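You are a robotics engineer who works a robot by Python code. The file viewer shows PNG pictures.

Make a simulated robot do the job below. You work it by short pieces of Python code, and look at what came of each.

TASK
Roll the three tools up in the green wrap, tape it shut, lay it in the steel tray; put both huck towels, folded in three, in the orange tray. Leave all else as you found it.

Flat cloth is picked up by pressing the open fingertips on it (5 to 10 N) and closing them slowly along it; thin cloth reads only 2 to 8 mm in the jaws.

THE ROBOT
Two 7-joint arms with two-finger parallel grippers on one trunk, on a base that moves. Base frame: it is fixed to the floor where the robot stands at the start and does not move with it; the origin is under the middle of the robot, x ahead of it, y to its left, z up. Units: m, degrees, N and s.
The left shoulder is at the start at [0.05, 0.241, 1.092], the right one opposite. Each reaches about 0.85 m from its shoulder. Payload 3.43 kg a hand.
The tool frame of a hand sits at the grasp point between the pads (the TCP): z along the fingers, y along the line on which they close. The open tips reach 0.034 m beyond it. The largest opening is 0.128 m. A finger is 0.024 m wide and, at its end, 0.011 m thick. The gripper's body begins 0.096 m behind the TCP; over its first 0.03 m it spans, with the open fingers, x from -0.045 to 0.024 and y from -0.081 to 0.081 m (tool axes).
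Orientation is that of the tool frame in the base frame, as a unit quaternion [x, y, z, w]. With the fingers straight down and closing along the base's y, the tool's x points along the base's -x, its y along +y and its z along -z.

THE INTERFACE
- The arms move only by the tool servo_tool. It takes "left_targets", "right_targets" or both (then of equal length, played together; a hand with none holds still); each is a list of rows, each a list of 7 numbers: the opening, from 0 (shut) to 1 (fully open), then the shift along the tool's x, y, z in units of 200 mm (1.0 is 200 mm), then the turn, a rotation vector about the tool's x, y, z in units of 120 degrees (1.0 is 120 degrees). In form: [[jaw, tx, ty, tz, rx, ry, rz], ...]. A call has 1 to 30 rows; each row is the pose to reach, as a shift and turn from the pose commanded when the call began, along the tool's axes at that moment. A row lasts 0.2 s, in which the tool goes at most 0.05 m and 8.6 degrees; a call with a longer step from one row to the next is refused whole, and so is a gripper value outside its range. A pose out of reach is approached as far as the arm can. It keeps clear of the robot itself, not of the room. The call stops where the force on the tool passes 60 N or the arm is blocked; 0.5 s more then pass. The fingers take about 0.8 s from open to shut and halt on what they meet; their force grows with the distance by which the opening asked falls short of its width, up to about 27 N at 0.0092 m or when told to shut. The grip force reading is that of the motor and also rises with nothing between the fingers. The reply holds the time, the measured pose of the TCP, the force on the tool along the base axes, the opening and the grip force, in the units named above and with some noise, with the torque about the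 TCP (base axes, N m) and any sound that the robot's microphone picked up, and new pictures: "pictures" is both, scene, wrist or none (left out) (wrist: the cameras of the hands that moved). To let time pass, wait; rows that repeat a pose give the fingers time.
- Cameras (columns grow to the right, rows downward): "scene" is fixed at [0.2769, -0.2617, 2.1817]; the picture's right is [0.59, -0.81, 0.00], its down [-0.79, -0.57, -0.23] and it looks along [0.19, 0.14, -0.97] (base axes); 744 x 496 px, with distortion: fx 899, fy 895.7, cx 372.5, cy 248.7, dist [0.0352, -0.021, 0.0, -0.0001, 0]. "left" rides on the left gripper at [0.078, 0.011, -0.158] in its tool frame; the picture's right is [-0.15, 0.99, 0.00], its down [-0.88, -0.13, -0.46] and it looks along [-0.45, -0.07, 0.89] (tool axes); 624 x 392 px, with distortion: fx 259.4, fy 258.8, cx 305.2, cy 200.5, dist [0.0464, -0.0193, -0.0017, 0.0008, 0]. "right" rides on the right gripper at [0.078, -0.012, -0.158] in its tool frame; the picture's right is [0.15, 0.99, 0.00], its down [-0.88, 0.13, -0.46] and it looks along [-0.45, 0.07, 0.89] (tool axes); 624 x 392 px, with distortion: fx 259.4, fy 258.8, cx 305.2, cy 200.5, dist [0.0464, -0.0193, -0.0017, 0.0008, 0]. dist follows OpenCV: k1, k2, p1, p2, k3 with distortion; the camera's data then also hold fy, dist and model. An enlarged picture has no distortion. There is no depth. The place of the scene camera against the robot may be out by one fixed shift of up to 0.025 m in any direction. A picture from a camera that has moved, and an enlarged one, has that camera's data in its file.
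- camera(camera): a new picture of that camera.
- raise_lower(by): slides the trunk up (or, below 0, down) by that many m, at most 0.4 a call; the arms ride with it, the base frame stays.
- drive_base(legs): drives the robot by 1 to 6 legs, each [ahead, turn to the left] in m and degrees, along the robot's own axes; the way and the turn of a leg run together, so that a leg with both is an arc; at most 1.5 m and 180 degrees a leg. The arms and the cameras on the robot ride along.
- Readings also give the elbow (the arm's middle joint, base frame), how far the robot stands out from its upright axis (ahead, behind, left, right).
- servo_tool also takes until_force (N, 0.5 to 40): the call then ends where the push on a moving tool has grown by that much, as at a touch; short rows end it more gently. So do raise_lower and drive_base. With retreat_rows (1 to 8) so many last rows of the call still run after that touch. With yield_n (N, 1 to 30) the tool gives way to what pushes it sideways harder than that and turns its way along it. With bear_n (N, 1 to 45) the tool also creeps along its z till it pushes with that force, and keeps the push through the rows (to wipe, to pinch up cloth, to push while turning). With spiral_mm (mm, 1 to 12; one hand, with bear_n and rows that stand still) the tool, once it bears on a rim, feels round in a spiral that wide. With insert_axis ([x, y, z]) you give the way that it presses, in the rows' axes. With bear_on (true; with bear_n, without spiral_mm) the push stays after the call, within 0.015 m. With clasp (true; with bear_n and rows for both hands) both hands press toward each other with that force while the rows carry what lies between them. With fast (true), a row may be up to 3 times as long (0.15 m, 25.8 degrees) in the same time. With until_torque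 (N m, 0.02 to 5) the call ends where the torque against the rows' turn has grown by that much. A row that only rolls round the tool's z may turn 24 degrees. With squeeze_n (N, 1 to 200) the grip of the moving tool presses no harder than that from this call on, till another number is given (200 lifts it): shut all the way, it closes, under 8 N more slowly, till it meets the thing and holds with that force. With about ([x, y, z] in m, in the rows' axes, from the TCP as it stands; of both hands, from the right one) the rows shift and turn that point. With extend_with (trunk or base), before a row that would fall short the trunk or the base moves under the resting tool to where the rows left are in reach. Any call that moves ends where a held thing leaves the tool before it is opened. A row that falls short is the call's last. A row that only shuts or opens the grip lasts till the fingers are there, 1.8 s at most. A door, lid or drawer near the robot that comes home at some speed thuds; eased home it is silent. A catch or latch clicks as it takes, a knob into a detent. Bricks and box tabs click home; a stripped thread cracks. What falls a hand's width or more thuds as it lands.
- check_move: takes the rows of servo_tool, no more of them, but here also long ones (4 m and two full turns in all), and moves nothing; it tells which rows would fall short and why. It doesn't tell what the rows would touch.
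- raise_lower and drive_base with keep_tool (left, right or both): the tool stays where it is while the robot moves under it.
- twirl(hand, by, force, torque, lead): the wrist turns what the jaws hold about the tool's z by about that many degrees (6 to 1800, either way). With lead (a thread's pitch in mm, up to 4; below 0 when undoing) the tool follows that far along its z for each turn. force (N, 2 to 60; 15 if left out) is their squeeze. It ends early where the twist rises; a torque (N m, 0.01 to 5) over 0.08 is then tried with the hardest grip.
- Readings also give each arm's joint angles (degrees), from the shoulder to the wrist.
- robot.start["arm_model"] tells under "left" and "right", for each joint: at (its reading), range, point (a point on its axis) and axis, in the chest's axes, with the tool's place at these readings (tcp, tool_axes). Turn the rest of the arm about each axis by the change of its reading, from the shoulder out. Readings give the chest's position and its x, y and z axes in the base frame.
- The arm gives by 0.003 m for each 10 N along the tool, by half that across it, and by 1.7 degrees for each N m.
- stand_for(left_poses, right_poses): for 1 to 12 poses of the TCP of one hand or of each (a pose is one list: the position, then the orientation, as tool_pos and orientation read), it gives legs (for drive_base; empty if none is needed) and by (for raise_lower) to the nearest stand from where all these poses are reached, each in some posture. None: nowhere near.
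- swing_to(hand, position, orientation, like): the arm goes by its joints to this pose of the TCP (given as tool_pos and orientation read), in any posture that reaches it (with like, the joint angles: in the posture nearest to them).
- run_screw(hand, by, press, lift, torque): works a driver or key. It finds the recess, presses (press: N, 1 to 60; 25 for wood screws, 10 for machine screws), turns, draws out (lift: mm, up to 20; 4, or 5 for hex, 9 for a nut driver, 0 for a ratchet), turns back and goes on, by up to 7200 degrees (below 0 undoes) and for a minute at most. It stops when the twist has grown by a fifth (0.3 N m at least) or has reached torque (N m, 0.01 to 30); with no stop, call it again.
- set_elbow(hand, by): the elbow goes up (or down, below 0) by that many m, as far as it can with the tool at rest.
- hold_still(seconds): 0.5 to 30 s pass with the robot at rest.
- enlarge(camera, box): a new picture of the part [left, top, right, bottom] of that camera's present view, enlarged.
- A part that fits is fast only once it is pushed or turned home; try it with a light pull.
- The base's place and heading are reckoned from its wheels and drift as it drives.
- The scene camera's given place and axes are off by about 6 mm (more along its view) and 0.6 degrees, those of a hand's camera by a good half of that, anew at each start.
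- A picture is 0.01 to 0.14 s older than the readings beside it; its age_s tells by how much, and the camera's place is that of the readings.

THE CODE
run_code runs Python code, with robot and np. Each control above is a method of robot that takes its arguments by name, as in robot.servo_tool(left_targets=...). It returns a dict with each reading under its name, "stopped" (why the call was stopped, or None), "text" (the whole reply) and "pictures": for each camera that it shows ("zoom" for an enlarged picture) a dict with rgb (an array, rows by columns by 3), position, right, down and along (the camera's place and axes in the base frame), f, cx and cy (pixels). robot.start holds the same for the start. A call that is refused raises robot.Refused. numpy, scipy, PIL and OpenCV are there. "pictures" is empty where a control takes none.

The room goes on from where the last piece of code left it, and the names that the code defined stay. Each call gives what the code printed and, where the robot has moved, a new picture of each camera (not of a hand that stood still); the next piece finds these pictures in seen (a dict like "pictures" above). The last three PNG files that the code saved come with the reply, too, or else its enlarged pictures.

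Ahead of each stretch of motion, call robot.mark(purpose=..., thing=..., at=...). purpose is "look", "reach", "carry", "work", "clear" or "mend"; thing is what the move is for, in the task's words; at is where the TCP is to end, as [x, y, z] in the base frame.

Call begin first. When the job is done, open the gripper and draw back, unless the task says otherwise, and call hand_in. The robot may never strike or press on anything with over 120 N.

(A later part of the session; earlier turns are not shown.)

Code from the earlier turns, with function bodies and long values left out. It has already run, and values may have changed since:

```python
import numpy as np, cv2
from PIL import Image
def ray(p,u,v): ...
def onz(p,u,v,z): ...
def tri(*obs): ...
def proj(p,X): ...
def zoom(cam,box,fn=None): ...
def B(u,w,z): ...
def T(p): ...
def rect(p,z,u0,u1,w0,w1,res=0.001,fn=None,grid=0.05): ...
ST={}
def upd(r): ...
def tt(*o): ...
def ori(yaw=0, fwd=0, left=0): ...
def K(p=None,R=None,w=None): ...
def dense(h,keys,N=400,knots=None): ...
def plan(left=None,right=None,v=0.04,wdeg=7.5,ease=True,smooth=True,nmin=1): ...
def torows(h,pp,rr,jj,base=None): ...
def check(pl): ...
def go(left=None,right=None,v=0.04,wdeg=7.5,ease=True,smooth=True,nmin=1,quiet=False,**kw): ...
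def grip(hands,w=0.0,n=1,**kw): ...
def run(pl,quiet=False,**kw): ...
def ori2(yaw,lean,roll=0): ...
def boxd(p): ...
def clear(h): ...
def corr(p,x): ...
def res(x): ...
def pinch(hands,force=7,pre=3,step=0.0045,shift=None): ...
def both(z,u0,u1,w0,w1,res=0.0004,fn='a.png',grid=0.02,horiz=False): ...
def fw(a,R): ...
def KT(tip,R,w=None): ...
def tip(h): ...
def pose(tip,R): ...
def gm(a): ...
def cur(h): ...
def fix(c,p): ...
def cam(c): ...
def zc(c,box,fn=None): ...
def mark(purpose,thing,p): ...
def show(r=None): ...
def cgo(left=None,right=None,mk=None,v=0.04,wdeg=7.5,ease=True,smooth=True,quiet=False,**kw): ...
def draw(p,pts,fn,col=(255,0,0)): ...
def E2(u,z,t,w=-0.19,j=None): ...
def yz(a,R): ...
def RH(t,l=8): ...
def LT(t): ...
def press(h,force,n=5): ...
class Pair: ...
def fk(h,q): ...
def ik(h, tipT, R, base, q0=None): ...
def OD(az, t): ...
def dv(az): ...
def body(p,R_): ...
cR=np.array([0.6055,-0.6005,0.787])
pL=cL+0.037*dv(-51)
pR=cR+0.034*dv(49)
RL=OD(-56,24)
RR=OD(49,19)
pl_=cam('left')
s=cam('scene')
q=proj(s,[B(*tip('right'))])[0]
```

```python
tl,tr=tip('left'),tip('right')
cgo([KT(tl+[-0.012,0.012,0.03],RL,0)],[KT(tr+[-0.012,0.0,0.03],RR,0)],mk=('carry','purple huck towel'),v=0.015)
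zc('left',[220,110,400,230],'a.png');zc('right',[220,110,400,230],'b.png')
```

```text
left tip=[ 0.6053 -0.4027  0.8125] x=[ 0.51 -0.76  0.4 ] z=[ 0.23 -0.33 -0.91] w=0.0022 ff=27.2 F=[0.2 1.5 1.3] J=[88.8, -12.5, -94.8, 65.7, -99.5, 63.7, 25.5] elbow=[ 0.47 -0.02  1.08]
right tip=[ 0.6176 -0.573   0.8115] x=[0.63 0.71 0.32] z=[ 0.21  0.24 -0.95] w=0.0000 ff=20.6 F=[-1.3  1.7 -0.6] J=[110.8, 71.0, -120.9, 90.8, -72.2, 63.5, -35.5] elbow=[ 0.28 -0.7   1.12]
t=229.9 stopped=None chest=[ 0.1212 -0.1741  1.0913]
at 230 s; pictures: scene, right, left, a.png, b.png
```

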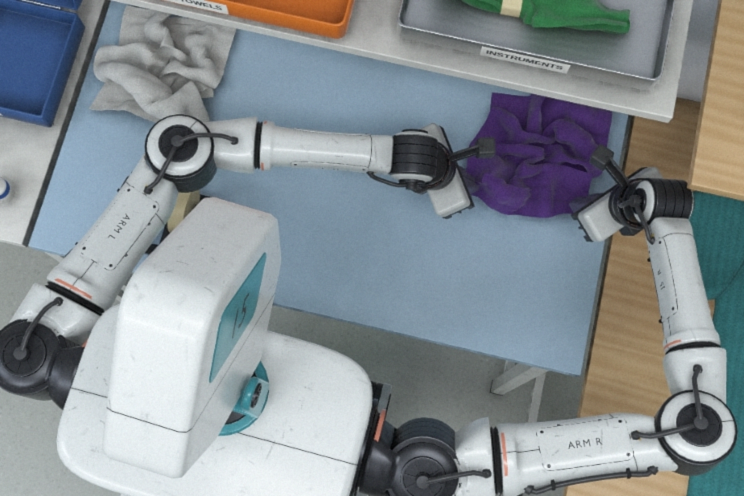

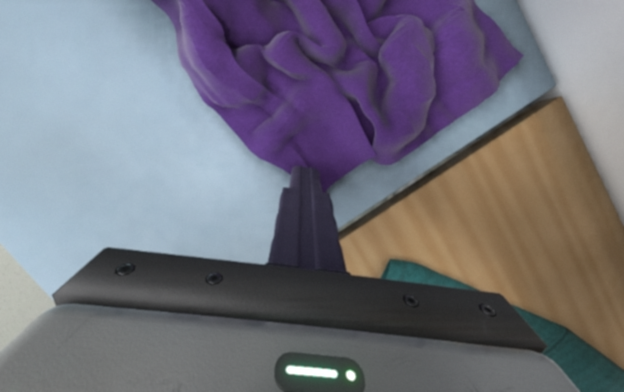

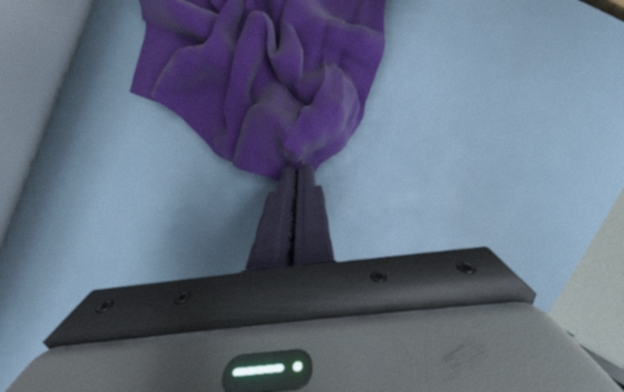

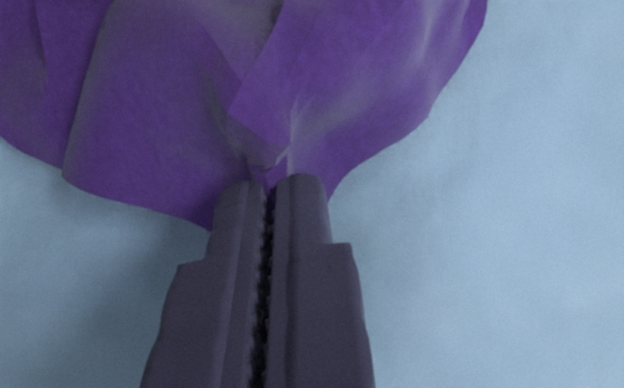

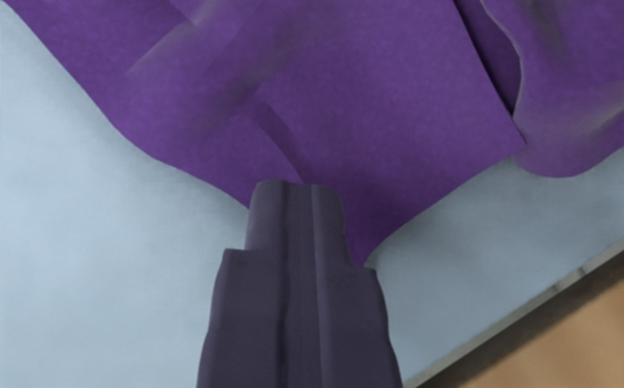

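```python
z=zc('right',[200,80,420,230]);rect(z,0.783,0.58,0.70,-0.64,-0.50,0.0002,'a.png',0.01)
zc('scene',[520,165,630,240],'b.png')
zc('left',[320,0,440,75],'c.png')
```

```text
at 230 s; pictures: a.png, b.png, c.png
```

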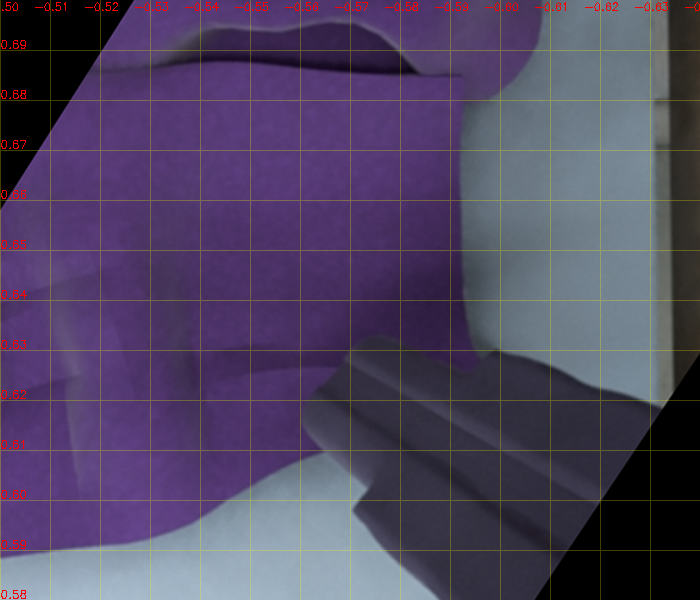

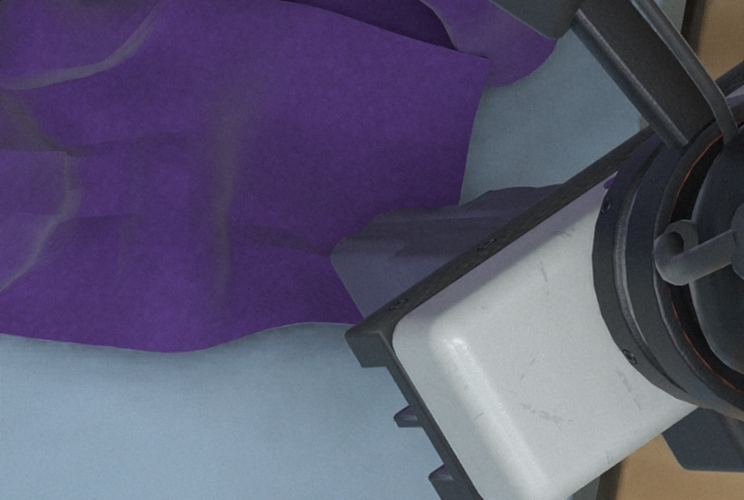

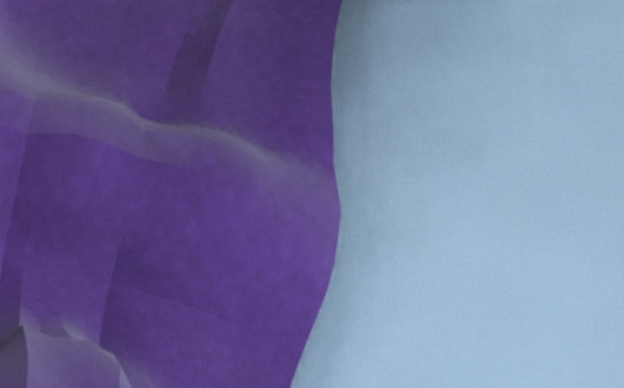

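```python
RR=OD(49,12)
pR=cR+0.042*dv(49);pR[2]=0.800
cgo(None,[KT(pR,RR,0.040)],mk=('mend','purple huck towel'),v=0.008,wdeg=3)
z=zc('right',[200,90,420,240],'b.png');rect(z,0.783,0.58,0.70,-0.64,-0.50,0.0002,'a.png',0.01)
```

```text
left tip=[ 0.6051 -0.403   0.8125] x=[ 0.51 -0.76  0.4 ] z=[ 0.23 -0.33 -0.91] w=0.0022 ff=26.6 F=[-0.2  1.6  1.4] J=[88.8, -12.5, -94.8, 65.7, -99.5, 63.7, 25.5] elbow=[ 0.47 -0.02  1.08]
right tip=[ 0.6331 -0.5691  0.8   ] x=[0.64 0.74 0.21] z=[ 0.13  0.16 -0.98] w=0.0400 ff=0.2 F=[-0.3  2.6 -0.6] J=[108.9, 62.6, -121.7, 85.1, -73.1, 66.1, -33.0] elbow=[ 0.32 -0.69  1.13]
t=231.1 stopped=None chest=[ 0.1212 -0.1741  1.0914]
at 231 s; pictures: scene, right, b.png, a.png
```

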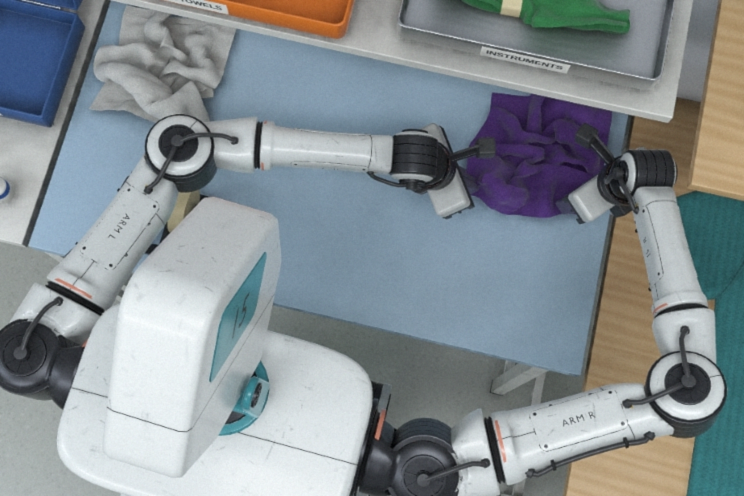

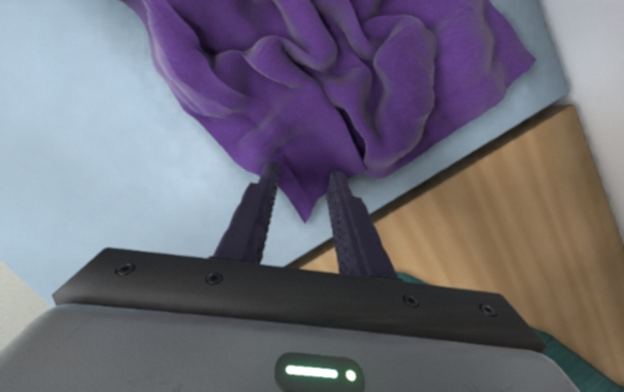

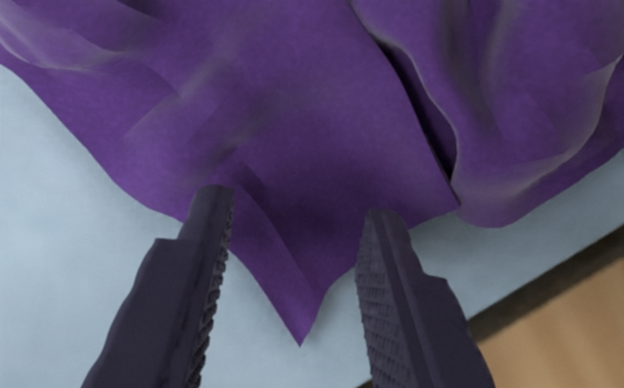

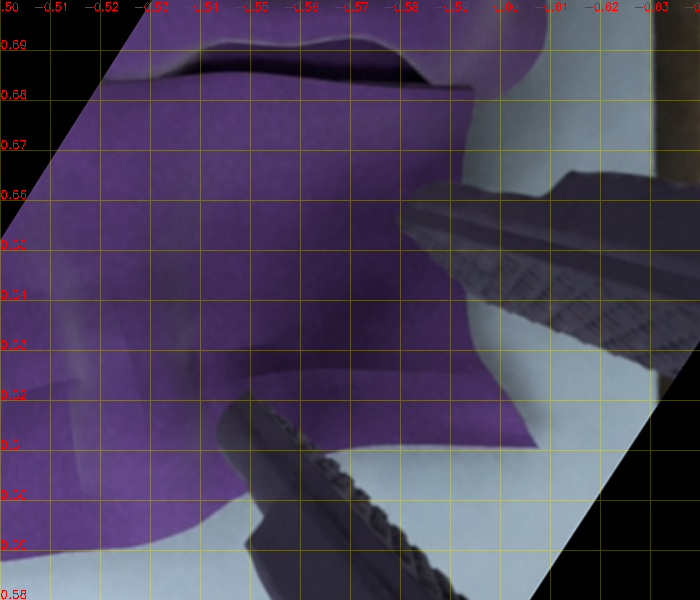

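```python
pR=np.array([0.6335,-0.5695,0.786])
cgo(None,[KT(pR,RR,0.040)],mk=('mend','purple huck towel'),v=0.012,quiet=True)
pinch(['right'],force=6,pre=2,step=0.005)
zc('right',[220,110,400,230],'b.png')
```

```text
left tip=[ 0.605  -0.4027  0.8126] x=[ 0.51 -0.76  0.4 ] z=[ 0.23 -0.33 -0.91] w=0.0022 ff=26.5 F=[0.4 1.1 1.2] J=[88.8, -12.5, -94.8, 65.7, -99.5, 63.7, 25.5] elbow=[ 0.47 -0.02  1.08]
right tip=[ 0.6343 -0.5683  0.7842] x=[0.64 0.74 0.21] z=[ 0.14  0.16 -0.98] w=0.0022 ff=27.2 F=[-0.6  1.9  6.3] J=[106.3, 62.6, -121.1, 85.1, -74.1, 63.7, -32.9] elbow=[ 0.32 -0.68  1.13]
t=245.7 stopped=None chest=[ 0.1209 -0.1738  1.0914]
at 246 s; pictures: scene, right, b.png
```

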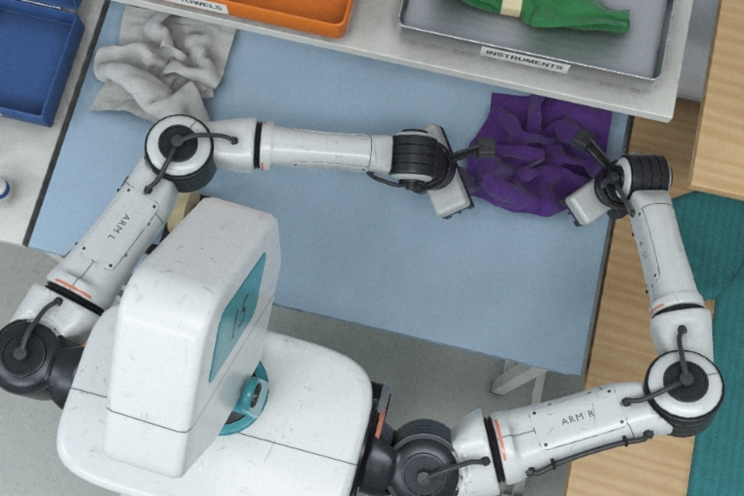

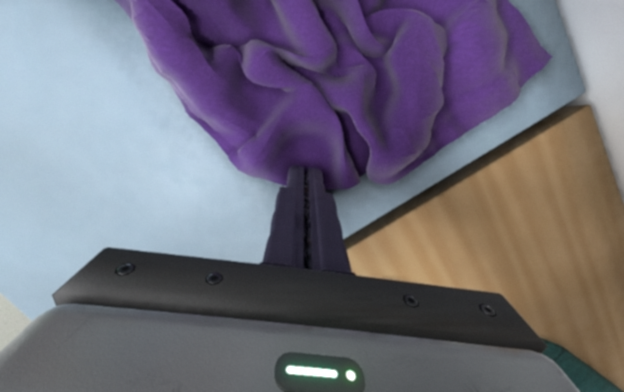

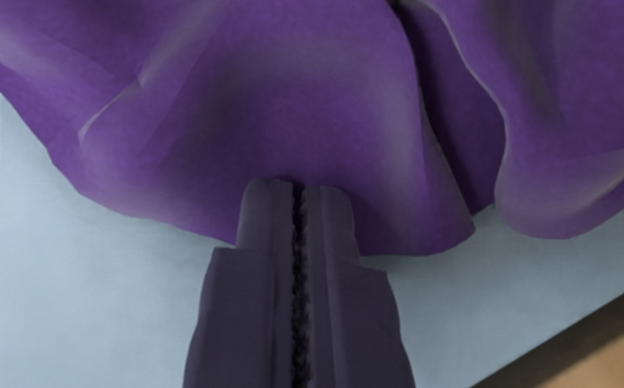

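```python
L=[KT((0.592,-0.383,0.822),OD(-55,25),0),KT((0.54,-0.31,0.885),OD(-50,33),0),KT((0.505,-0.22,1.06),OD(-45,48),0)]
R=[KT((0.598,-0.553,0.812),OD(49,20),0),KT((0.54,-0.50,0.885),OD(47,33),0),KT((0.505,-0.425,1.06),OD(45,48),0)]
cgo(L,R,mk=('carry','purple huck towel'),v=0.03)
zc('scene',[300,130,560,305],'a.png')
```

```text
left tip=[ 0.5057 -0.2221  1.0601] x=[ 0.47 -0.47  0.74] z=[ 0.52 -0.54 -0.67] w=0.0022 ff=26.9 F=[-0.7 -5.1 -0.7] J=[111.0, 32.5, -74.7, 131.8, -100.6, 72.0, 63.4] elbow=[0.43 0.21 1.19]
right tip=[ 0.5036 -0.4225  1.0578] x=[0.47 0.47 0.75] z=[ 0.52  0.54 -0.66] w=0.0018 ff=26.8 F=[-3.3  9.2 -1.3] J=[127.0, 94.7, -91.0, 130.9, -63.4, 70.1, -3.3] elbow=[ 0.16 -0.73  1.09]
t=248.9 stopped=None chest=[ 0.1212 -0.1741  1.0917]
at 249 s; pictures: scene, right, left, a.png
```

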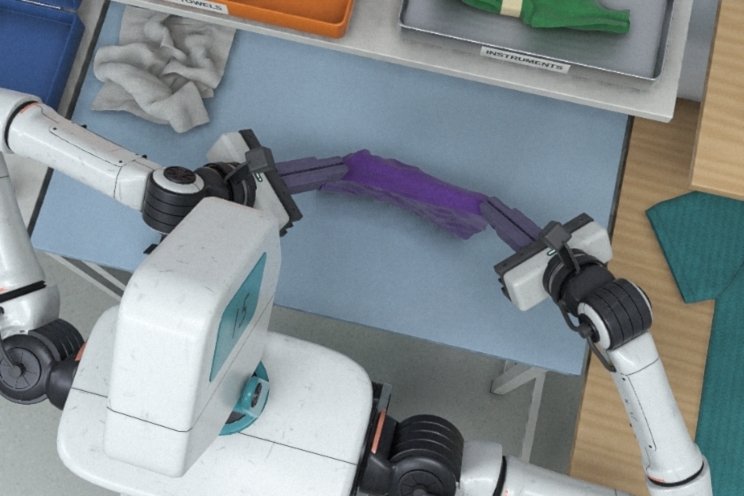

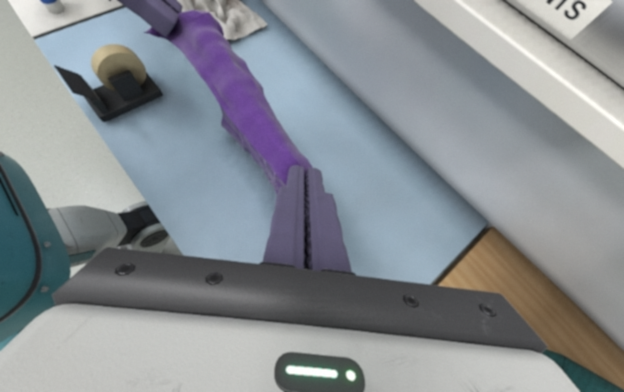

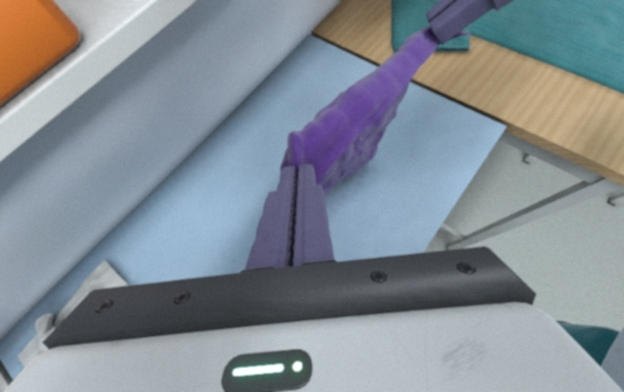

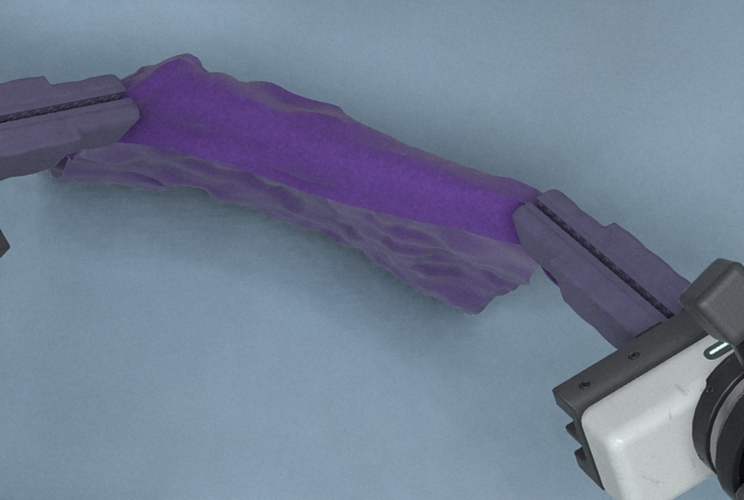

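```python
zs=zc('scene',[305,130,515,270],'a.png');zl=zc('left',[260,20,480,200],'b.png');zr=zc('right',[130,0,370,200],'c.png')
print(zs['rgb'].shape,zl['rgb'].shape,zr['rgb'].shape)
```

```text
(500, 744, 3) (388, 624, 3) (388, 624, 3)
at 250 s; pictures: a.png, b.png, c.png
```

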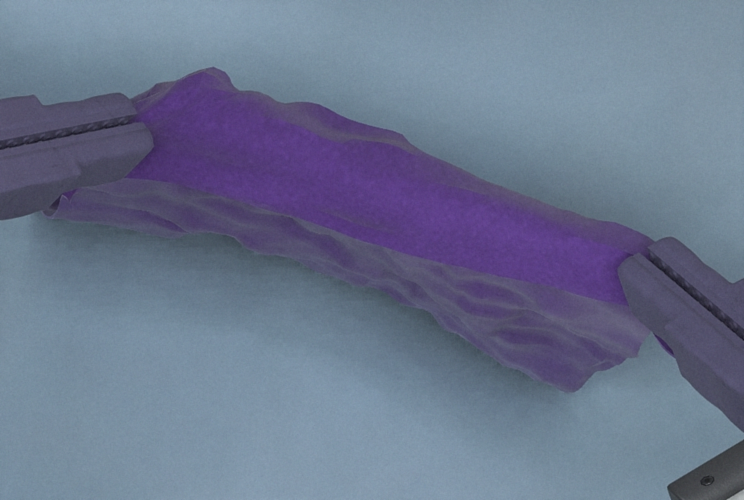

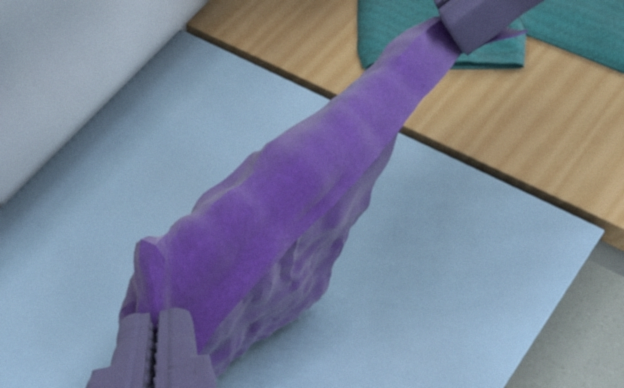

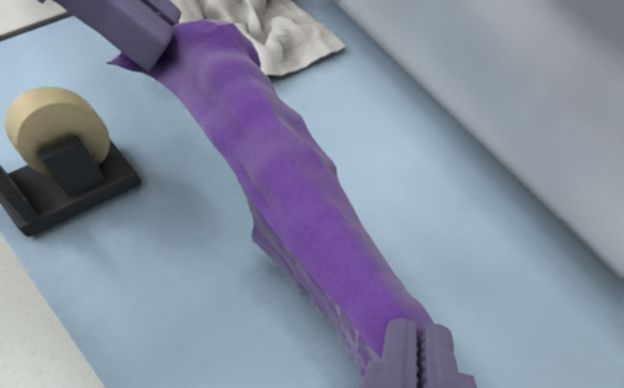

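```python
print('bottom right',tt((zs,577,391),(zl,322,300)))
print('bottom left',tt((zs,50,215),(zr,254,238)))
print('top edge mid',tt((zs,640,306),(zl,400,128)))
print('top left bump',tt((zs,212,68),(zl,145,238),(zr,235,25)))
for z_ in (0.79,0.80,0.82,0.84): print(z_,T(onz(zs,577,391,z_)),T(onz(zl,322,300,z_)),T(onz(zs,50,215,z_)),T(onz(zr,254,238,z_)))
print('R corner',tt((zs,668,353),(zl,525,32)))
zo=zc('scene',[120,0,380,100],'a.png')
```

```text
bottom right (array([ 0.5222, -0.4142,  0.804 ]), [0.0047, 0.0047])
bottom left (array([ 0.5395, -0.1697,  0.8293]), [0.0015, 0.0015])
top edge mid (array([ 0.5101, -0.4207,  0.9963]), [0.0043, 0.0043])
top left bump (array([ 0.5351, -0.2459,  1.074 ]), [0.0058, 0.0046, 0.0013])
0.79 [ 0.5308 -0.4156  0.79  ] [ 0.5202 -0.4206  0.79  ] [ 0.5522 -0.1646  0.79  ] [ 0.5479 -0.1406  0.79  ]
0.8 [ 0.5281 -0.4151  0.8   ] [ 0.5183 -0.4151  0.8   ] [ 0.5493 -0.1658  0.8   ] [ 0.5454 -0.1481  0.8   ]
0.82 [ 0.5228 -0.414   0.82  ] [ 0.5144 -0.404   0.82  ] [ 0.5437 -0.1684  0.82  ] [ 0.5403 -0.1631  0.82  ]
0.84 [ 0.5174 -0.413   0.84  ] [ 0.5105 -0.3929  0.84  ] [ 0.538  -0.1709  0.84  ] [ 0.5353 -0.1781  0.84  ]
R corner (array([ 0.4756, -0.4299,  1.0612]), [0.0045, 0.0045])
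at 250 s; pictures: a.png
```

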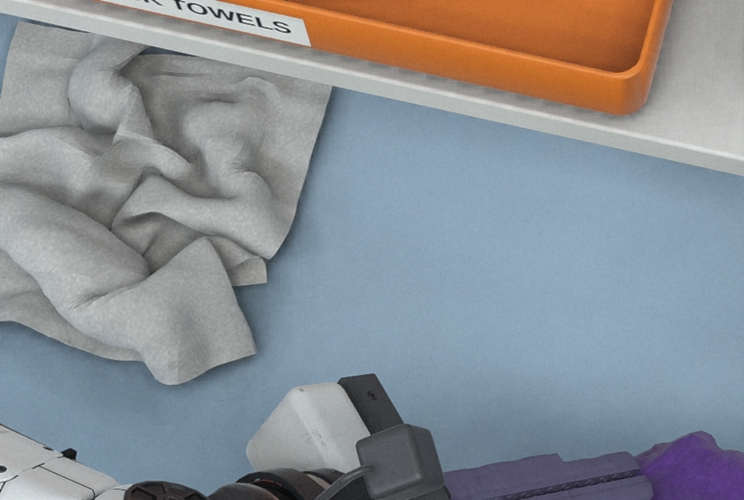

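```python
from scipy.optimize import minimize
import time
def simZ(path,Lg,mu=0.5,ky=None,l=0.25,N=40,step=0.004,keep=None):
    # 2D strip hanging from a hinge; cm units. path: list of (x,z) in m
    P=np.array(path)*100;ds=l*100/N;Bk=(Lg*100)**3;th=np.full(N,-np.pi/2);k0=np.zeros(N-1);kc=200.
    d=np.concatenate([[0],np.cumsum(np.linalg.norm(np.diff(P,axis=0),axis=1))]);ss=np.unique(np.concatenate([np.arange(0,d[-1],step*100),d]))
    H=np.stack([np.interp(ss,d,P[:,k]) for k in range(2)],1)
    def pos(th,h): return h[0]+ds*np.cumsum(np.cos(th)),h[1]+ds*np.cumsum(np.sin(th))
    xp,zp=pos(th,H[0]);Nf=np.zeros(N);out=[]
    for s_,h in zip(ss,H):
        for it in range(2):
            def f(th):
                x,z=pos(th,h);k=np.diff(th)/ds-k0;pen=np.minimum(z,0);dx=x-xp;r=np.sqrt(dx*dx+0.01**2)
                E=0.5*Bk*ds*(k@k)+ds*z.sum()+0.5*kc*ds*(pen@pen)+mu*(Nf@r)
                gx=mu*Nf*dx/r;gz=ds+kc*ds*pen
                g=ds*(-np.sin(th)*np.cumsum(gx[::-1])[::-1]+np.cos(th)*np.cumsum(gz[::-1])[::-1])
                g[1:]+=Bk*k;g[:-1]-=Bk*k
                return E,g
            th=minimize(f,th,jac=True,method='L-BFGS-B',options=dict(maxiter=250,maxcor=30)).x
            x,z=pos(th,h);Nf=0.5*Nf+0.5*(-kc*ds*np.minimum(z,0))
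        xp,zp=x,z
        if ky:
            k=np.diff(th)/ds;k0=np.clip(k0,k-ky/100,k+ky/100)
        if np.any(np.abs(d-s_)<1e-9): out.append(np.vstack([h,np.stack([x,z],1)])/100)
    return out
def plotS(res,fn,labels):
    ims=[]
    for out,lb in zip(res,labels):
        im=np.full((330,300,3),255,np.uint8)
        for x in np.arange(-0.06,0.19,0.02): cv2.line(im,(int((x+0.07)*1150),0),(int((x+0.07)*1150),330),(225,225,225) if abs(x)>1e-6 else (150,150,150),1)
        for i,o in enumerate(out):
            c=(int(255*i/(len(out)-1)),0,int(255-255*i/(len(out)-1)))
            cv2.polylines(im,[np.stack([(o[:,0]+0.07)*1150,320-o[:,1]*1150],1).astype(np.int32)],False,c,2 if i==len(out)-1 else 1,cv2.LINE_AA)
        cv2.putText(im,lb,(5,14),0,0.45,(0,0,0),1);ims.append(im)
    while len(ims)%4: ims.append(np.full((330,300,3),255,np.uint8))
    Image.fromarray(np.vstack([np.hstack(ims[i:i+4]) for i in range(0,len(ims),4)])).save(fn)
path=[(0.09,0.255),(0.07,0.235),(0.0,0.175),(0.0,0.145),(0.05,0.125),(0.10,0.085),(0.10,0.055),(0.06,0.045),(0.028,0.015)]
t0=time.time();res=[];lb=[]
for ky in (None,30):
    for Lg in (0.012,0.018,0.024,0.032):
        res.append(simZ(path,Lg,ky=ky,step=0.006));lb.append('Lg %.3f ky %s'%(Lg,ky))
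print(time.time()-t0);plotS(res,'a.png',lb)
```

```text
2.15494966506958
at 250 s; pictures: a.png
```

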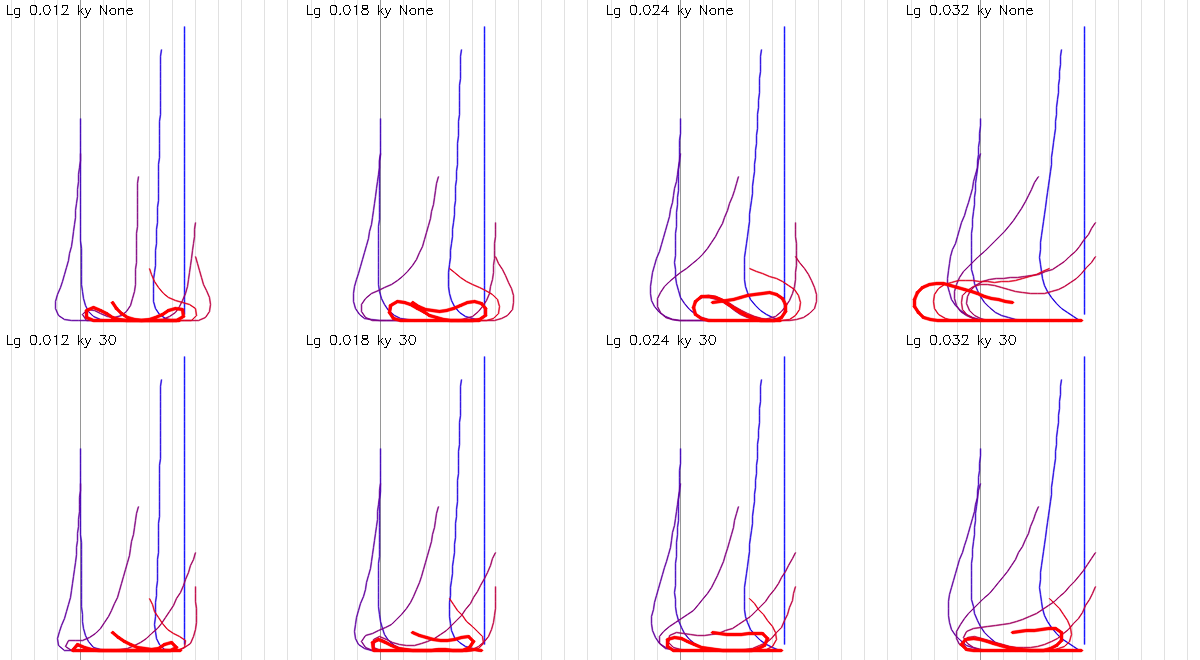

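```python
def two(u,wc,z,t,az=45,sp=0.192,dz=0.0,w=0,du=0.0):
    return KT((u+du/2,wc+sp/2,z+dz/2),OD(-az,t),w),KT((u-du/2,wc-sp/2,z-dz/2),OD(az,t),w)
def LR(ks): return [k[0] for k in ks],[k[1] for k in ks]
mark('carry','purple huck towel',(0.76,-0.12,1.48))
r=upd(robot.raise_lower(by=0.13));print(r['stopped']);show()
ks=[two(0.515,-0.28,1.26,50,sp=0.192),two(0.545,-0.12,1.45,56,dz=-0.008),two(0.64,-0.04,1.475,58,dz=-0.012),two(0.745,-0.02,1.44,58,dz=-0.012)]
pl=plan(*LR(ks),v=0.04);c=check(pl)
print(np.round(pl['right'][0]+pl['right'][1].apply([0,0,0.034]),3))
```

```text
None
left tip=[ 0.5058 -0.2225  1.1904] x=[ 0.48 -0.47  0.74] z=[ 0.52 -0.54 -0.67] w=0.0022 ff=26.8 F=[ 0.2 -5.7 -0.1] J=[111.1, 32.5, -75.0, 131.9, -100.7, 71.9, 63.6] elbow=[0.43 0.21 1.32]
right tip=[ 0.5039 -0.4229  1.1877] x=[0.47 0.47 0.75] z=[ 0.52  0.54 -0.66] w=0.0018 ff=27.0 F=[-4.2  9.7 -0.4] J=[135.7, 94.9, -99.5, 131.0, -63.9, 70.7, -3.2] elbow=[ 0.16 -0.73  1.22]
t=252.3 stopped=None chest=[ 0.1214 -0.1742  1.2228]
rows 17 check: every row is in reach
[[ 0.507 -0.412  1.205]
 [ 0.511 -0.393  1.236]
 [ 0.516 -0.372  1.266]
 [ 0.52  -0.35   1.298]
 [ 0.523 -0.327  1.331]
 [ 0.526 -0.303  1.365]
 [ 0.53  -0.279  1.396]
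 [ 0.534 -0.255  1.423]
 [ 0.54  -0.231  1.444]
 [ 0.549 -0.208  1.458]
 [ 0.571 -0.181  1.469]
 [ 0.603 -0.155  1.477]
 [ 0.636 -0.137  1.481]
 [ 0.668 -0.128  1.478]
 [ 0.702 -0.12   1.467]
 [ 0.73  -0.116  1.454]
 [ 0.745 -0.116  1.446]]
at 252 s; pictures: scene, right, left
```

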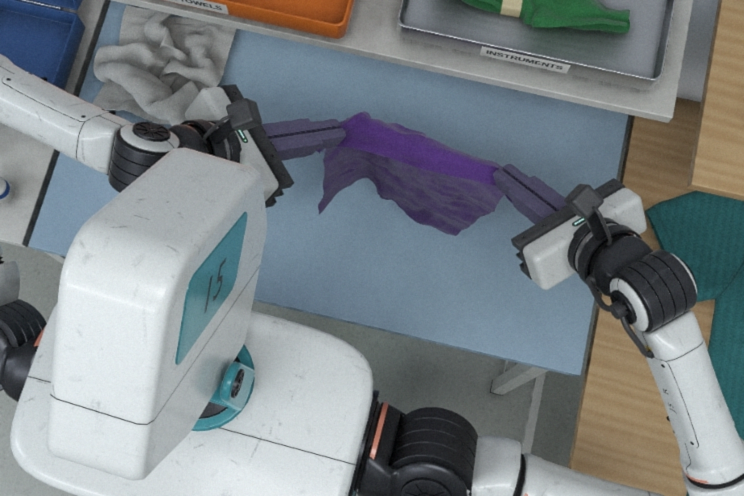

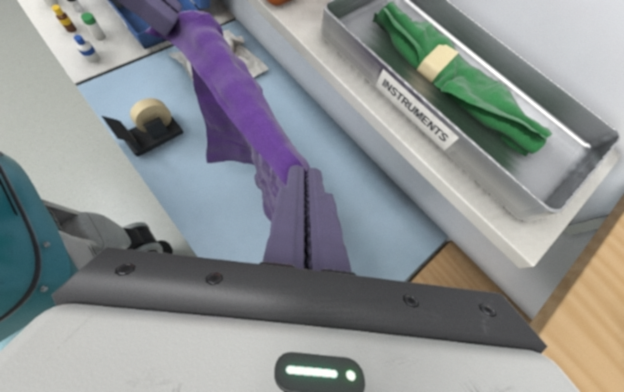

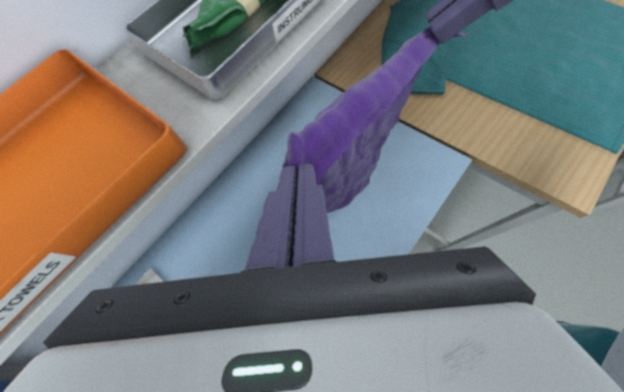

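```python
zs=zc('scene',[305,100,515,250],'a.png');zl=zc('left',[260,20,480,220],'b.png');zr=zc('right',[130,0,370,230],'c.png')
print(zs['rgb'].shape,zl['rgb'].shape,zr['rgb'].shape)
```

```text
(500, 744, 3) (388, 624, 3) (388, 624, 3)
at 254 s; pictures: a.png, b.png, c.png
```

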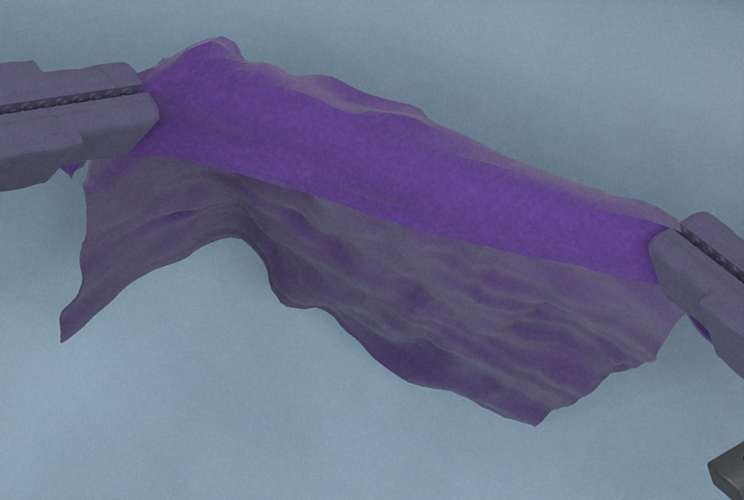

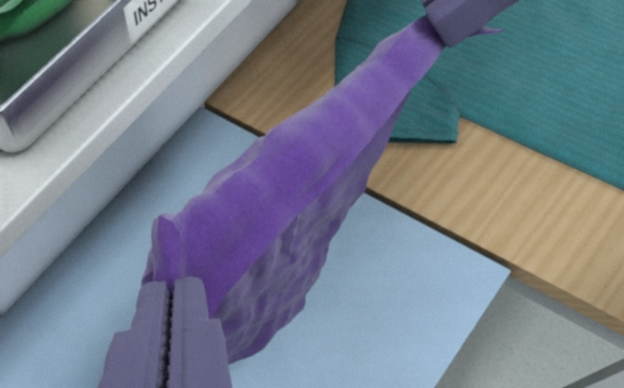

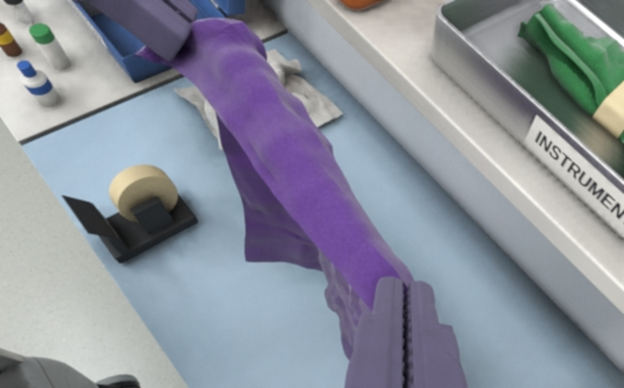

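```python
print('bottom right',tt((zs,537,427),(zl,302,310)))
print('bottom left',tt((zs,61,342),(zr,246,261)))
for z_ in (0.86,0.88,0.90,0.92,0.94): print(z_,T(onz(zs,537,427,z_)),T(onz(zl,302,310,z_)),T(onz(zs,61,342,z_)),T(onz(zr,246,261,z_)))
print('L corner',tt((zs,72,178),(zr,136,53)))
print('R corner',tt((zs,708,343),(zl,503,30)))
# orange tray
pl_=cam('left');zt_=zc('left',[0,30,240,300],'a.png')
zo=zc('scene',[200,0,380,60],'b.png')
```

```text
bottom right (array([ 0.5197, -0.3945,  0.8763]), [0.0024, 0.0024])
bottom left (array([ 0.4989, -0.1805,  0.9009]), [0.0023, 0.0023])
0.86 [ 0.5267 -0.3958  0.86  ] [ 0.5202 -0.401   0.86  ] [ 0.5121 -0.1746  0.86  ] [ 0.5021 -0.1555  0.86  ]
0.88 [ 0.5212 -0.395   0.88  ] [ 0.5167 -0.392   0.88  ] [ 0.5068 -0.1772  0.88  ] [ 0.4994 -0.1682  0.88  ]
0.9 [ 0.5156 -0.3942  0.9   ] [ 0.5132 -0.3829  0.9   ] [ 0.5015 -0.1797  0.9   ] [ 0.4967 -0.1809  0.9   ]
0.92 [ 0.51   -0.3934  0.92  ] [ 0.5098 -0.3739  0.92  ] [ 0.4961 -0.1822  0.92  ] [ 0.4941 -0.1935  0.92  ]
0.94 [ 0.5045 -0.3925  0.94  ] [ 0.5063 -0.3649  0.94  ] [ 0.4908 -0.1848  0.94  ] [ 0.4914 -0.2062  0.94  ]
L corner (array([ 0.4839, -0.2034,  1.1794]), [0.002, 0.002])
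R corner (array([ 0.4748, -0.4326,  1.1894]), [0.0039, 0.0039])
at 254 s; pictures: a.png, b.png
```

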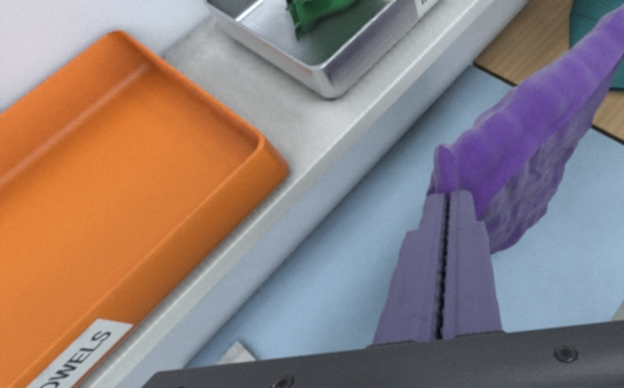

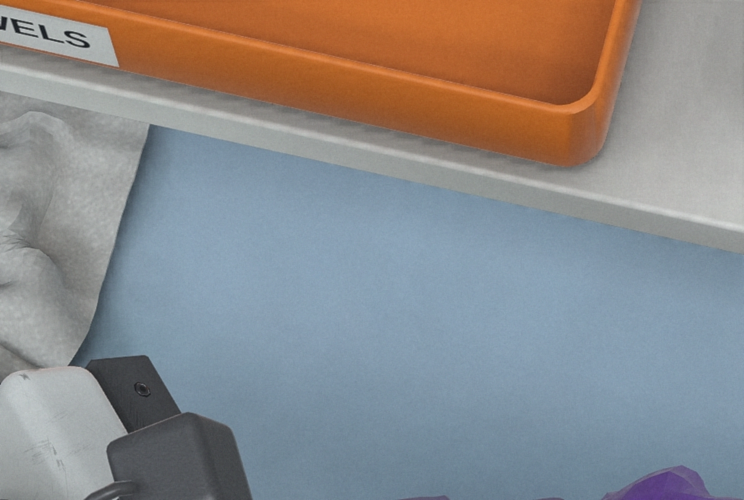

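```python
print('rim near-right',tt((zo,574,110),(zt_,262,135)))
print('base near-right',tt((zo,585,163),(zt_,289,173)))
for nm,px in dict(rim_far_right=(118,31),rim_far_l=(0,116),rim_near_l=(20,383),rim_near_m=(150,250),rim_right_mid=(190,82)).items(): print(nm,T(onz(zt_,*px,1.183)))
for nm,px in dict(floor_far_right=(148,70),floor_far_l=(0,186)).items(): print(nm,T(onz(zt_,*px,1.146)))
print('front rim scene',T(onz(zo,110,28,1.183)),T(onz(zo,550,107,1.183)))
path=[(0.135,0.312),(0.115,0.292),(0.075,0.272),(0.005,0.21),(0.0,0.18),(0.06,0.15),(0.125,0.10),(0.125,0.068),(0.075,0.055),(0.028,0.015)]
res=[];lb=[]
for ky in (None,30):
    for Lg in (0.012,0.018,0.024,0.032):
        res.append(simZ(path,Lg,ky=ky,step=0.005,l=0.315,N=48));lb.append('Lg %.3f ky %s'%(Lg,ky))
plotS(res,'a.png',lb)
```

```text
rim near-right (array([ 0.6443, -0.1889,  1.1871]), [0.0047, 0.0047])
base near-right (array([ 0.6551, -0.1867,  1.1332]), [0.0032, 0.0032])
rim_far_right [ 0.8246 -0.1886  1.183 ]
rim_far_l [ 0.8286 -0.0851  1.183 ]
rim_near_l [ 0.6324 -0.005   1.183 ]
rim_near_m [ 0.6385 -0.0968  1.183 ]
rim_right_mid [ 0.7274 -0.1917  1.183 ]
floor_far_right [ 0.8294 -0.1819  1.146 ]
floor_far_l [ 0.8317 -0.0358  1.146 ]
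front rim scene [ 0.6406 -0.0454  1.183 ] [ 0.6482 -0.177   1.183 ]
at 254 s; pictures: a.png
```

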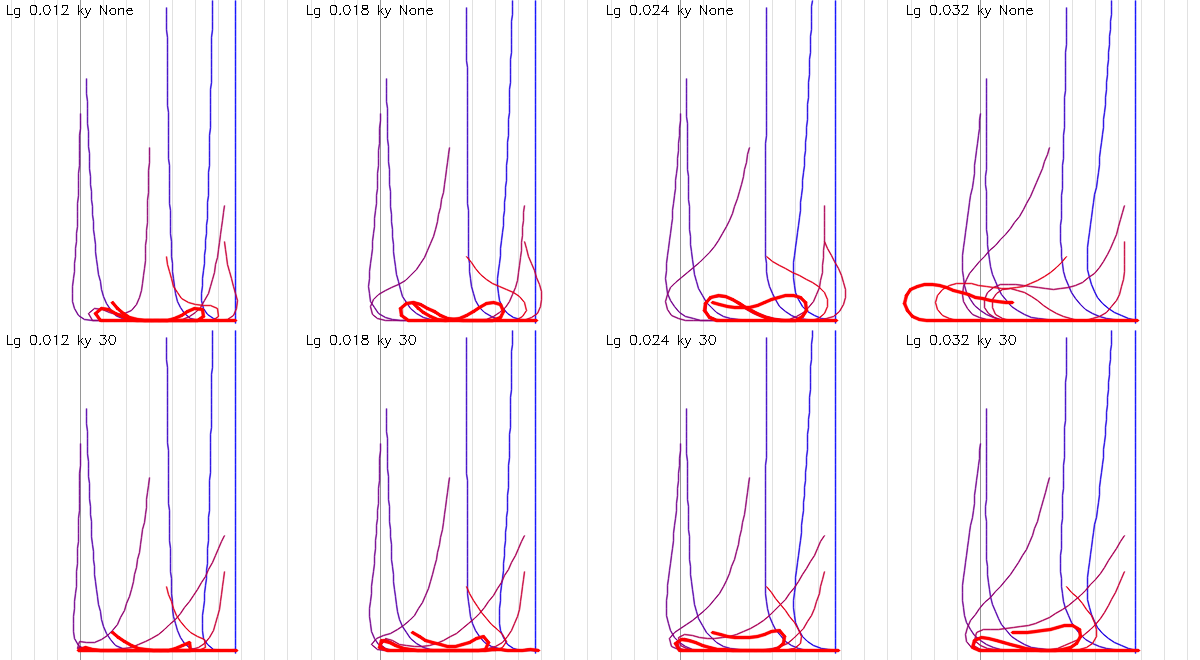

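```python
for t,az in [(58,40),(62,40),(66,40),(70,40),(62,32)]:
    ks=[two(0.515,-0.28,1.26,50,dz=-0.006),two(0.545,-0.13,1.48,56,dz=-0.018),two(0.63,-0.045,1.515,t,az=az,dz=-0.02),two(0.72,-0.025,1.50,t,az=az,dz=-0.02),two(0.785,-0.02,1.465,t,az=az,dz=-0.02)]
    print(t,az,end=' ');c=check(plan(*LR(ks),v=0.04))
print([ (k,ST[k]) for k in ST if 'stand' in k])
```

```text
58 40 rows 19 check: right hand would fall short: row 19 (row 19: the arm is stretched; short by 0.015 m and 0.0 degrees; no clear posture reaches the last pose from here; it does with the base 0.1 m ahead and 0.0 to the left; it does with the tool turned by [13.0, -7.0, 0.0] degrees about the base axes; with extend_with the robot looks for a place from which the rows are in reach)
62 40 rows 19 check: every row is in reach
66 40 rows 19 check: every row is in reach
70 40 rows 19 check: every row is in reach
62 32 rows 19 check: every row is in reach
[('stands out', [0.4, 0.28, 0.46, 0.61])]
at 254 s; pictures: scene
```

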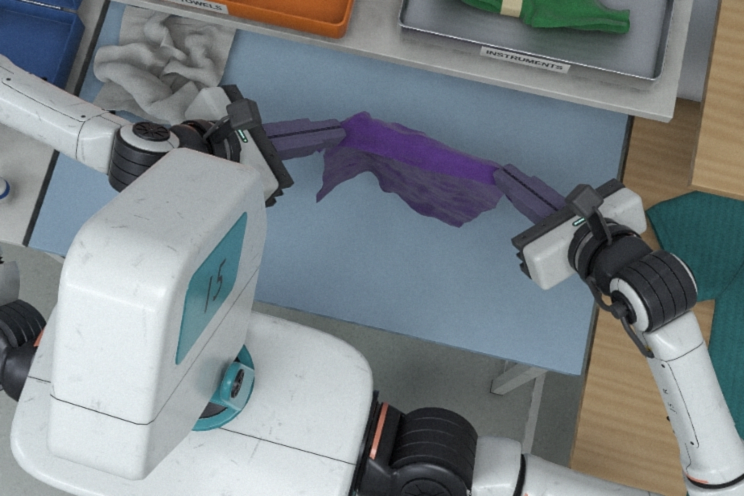

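```python
ks=[two(0.515,-0.28,1.26,50,dz=-0.006),two(0.545,-0.13,1.48,56,dz=-0.018),two(0.63,-0.045,1.518,62,az=42,dz=-0.02),two(0.72,-0.025,1.505,63,az=42,dz=-0.02),two(0.775,-0.02,1.475,63,az=42,dz=-0.02)]
cgo(*LR(ks),mk=('carry','purple huck towel'),v=0.035)
```

```text
left tip=[0.7731 0.0757 1.469 ] x=[ 0.34 -0.31  0.89] z=[ 0.67 -0.59 -0.46] w=0.0022 ff=26.7 F=[-1.7  1.2  2. ] J=[120.3, 34.0, -57.1, 39.8, -81.4, 85.2, -24.4] elbow=[0.4  0.22 1.37]
right tip=[ 0.7785 -0.1172  1.482 ] x=[0.34 0.31 0.89] z=[ 0.67  0.59 -0.46] w=0.0018 ff=26.9 F=[-4.5  3.5  0.4] J=[130.8, 1.6, -87.1, 31.8, -64.8, 63.4, -4.0] elbow=[ 0.4  -0.41  1.43]
t=259.0 stopped=None chest=[ 0.1211 -0.1741  1.2222]
at 259 s; pictures: scene, right, left
```

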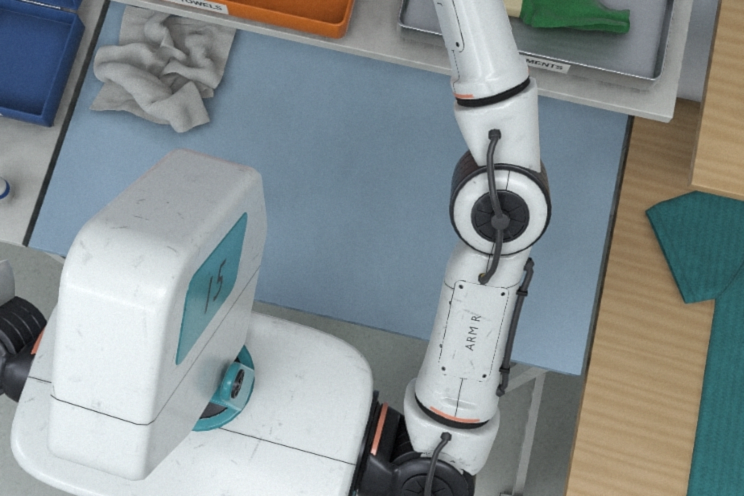

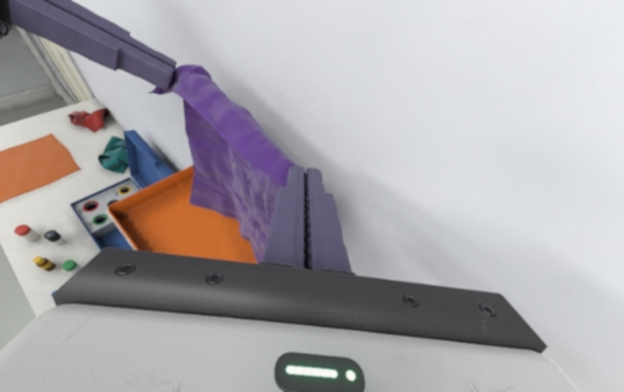

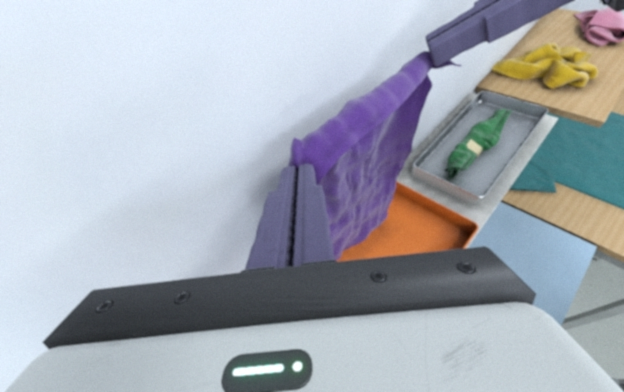

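```python
zl=zc('left',[310,150,500,275],'a.png');zr=zc('right',[95,145,295,275],'b.png')
both(1.183,0.60,0.86,-0.24,0.26,0.0006,'c.png',0.02)
print(zl['position'],T(zl['position']),T(zr['position']))
```

```text
[0.5537 0.3886 1.6269] [0.659  0.1529 1.6269] [ 0.6699 -0.1983  1.6417]
at 262 s; pictures: a.png, b.png, c.png
```

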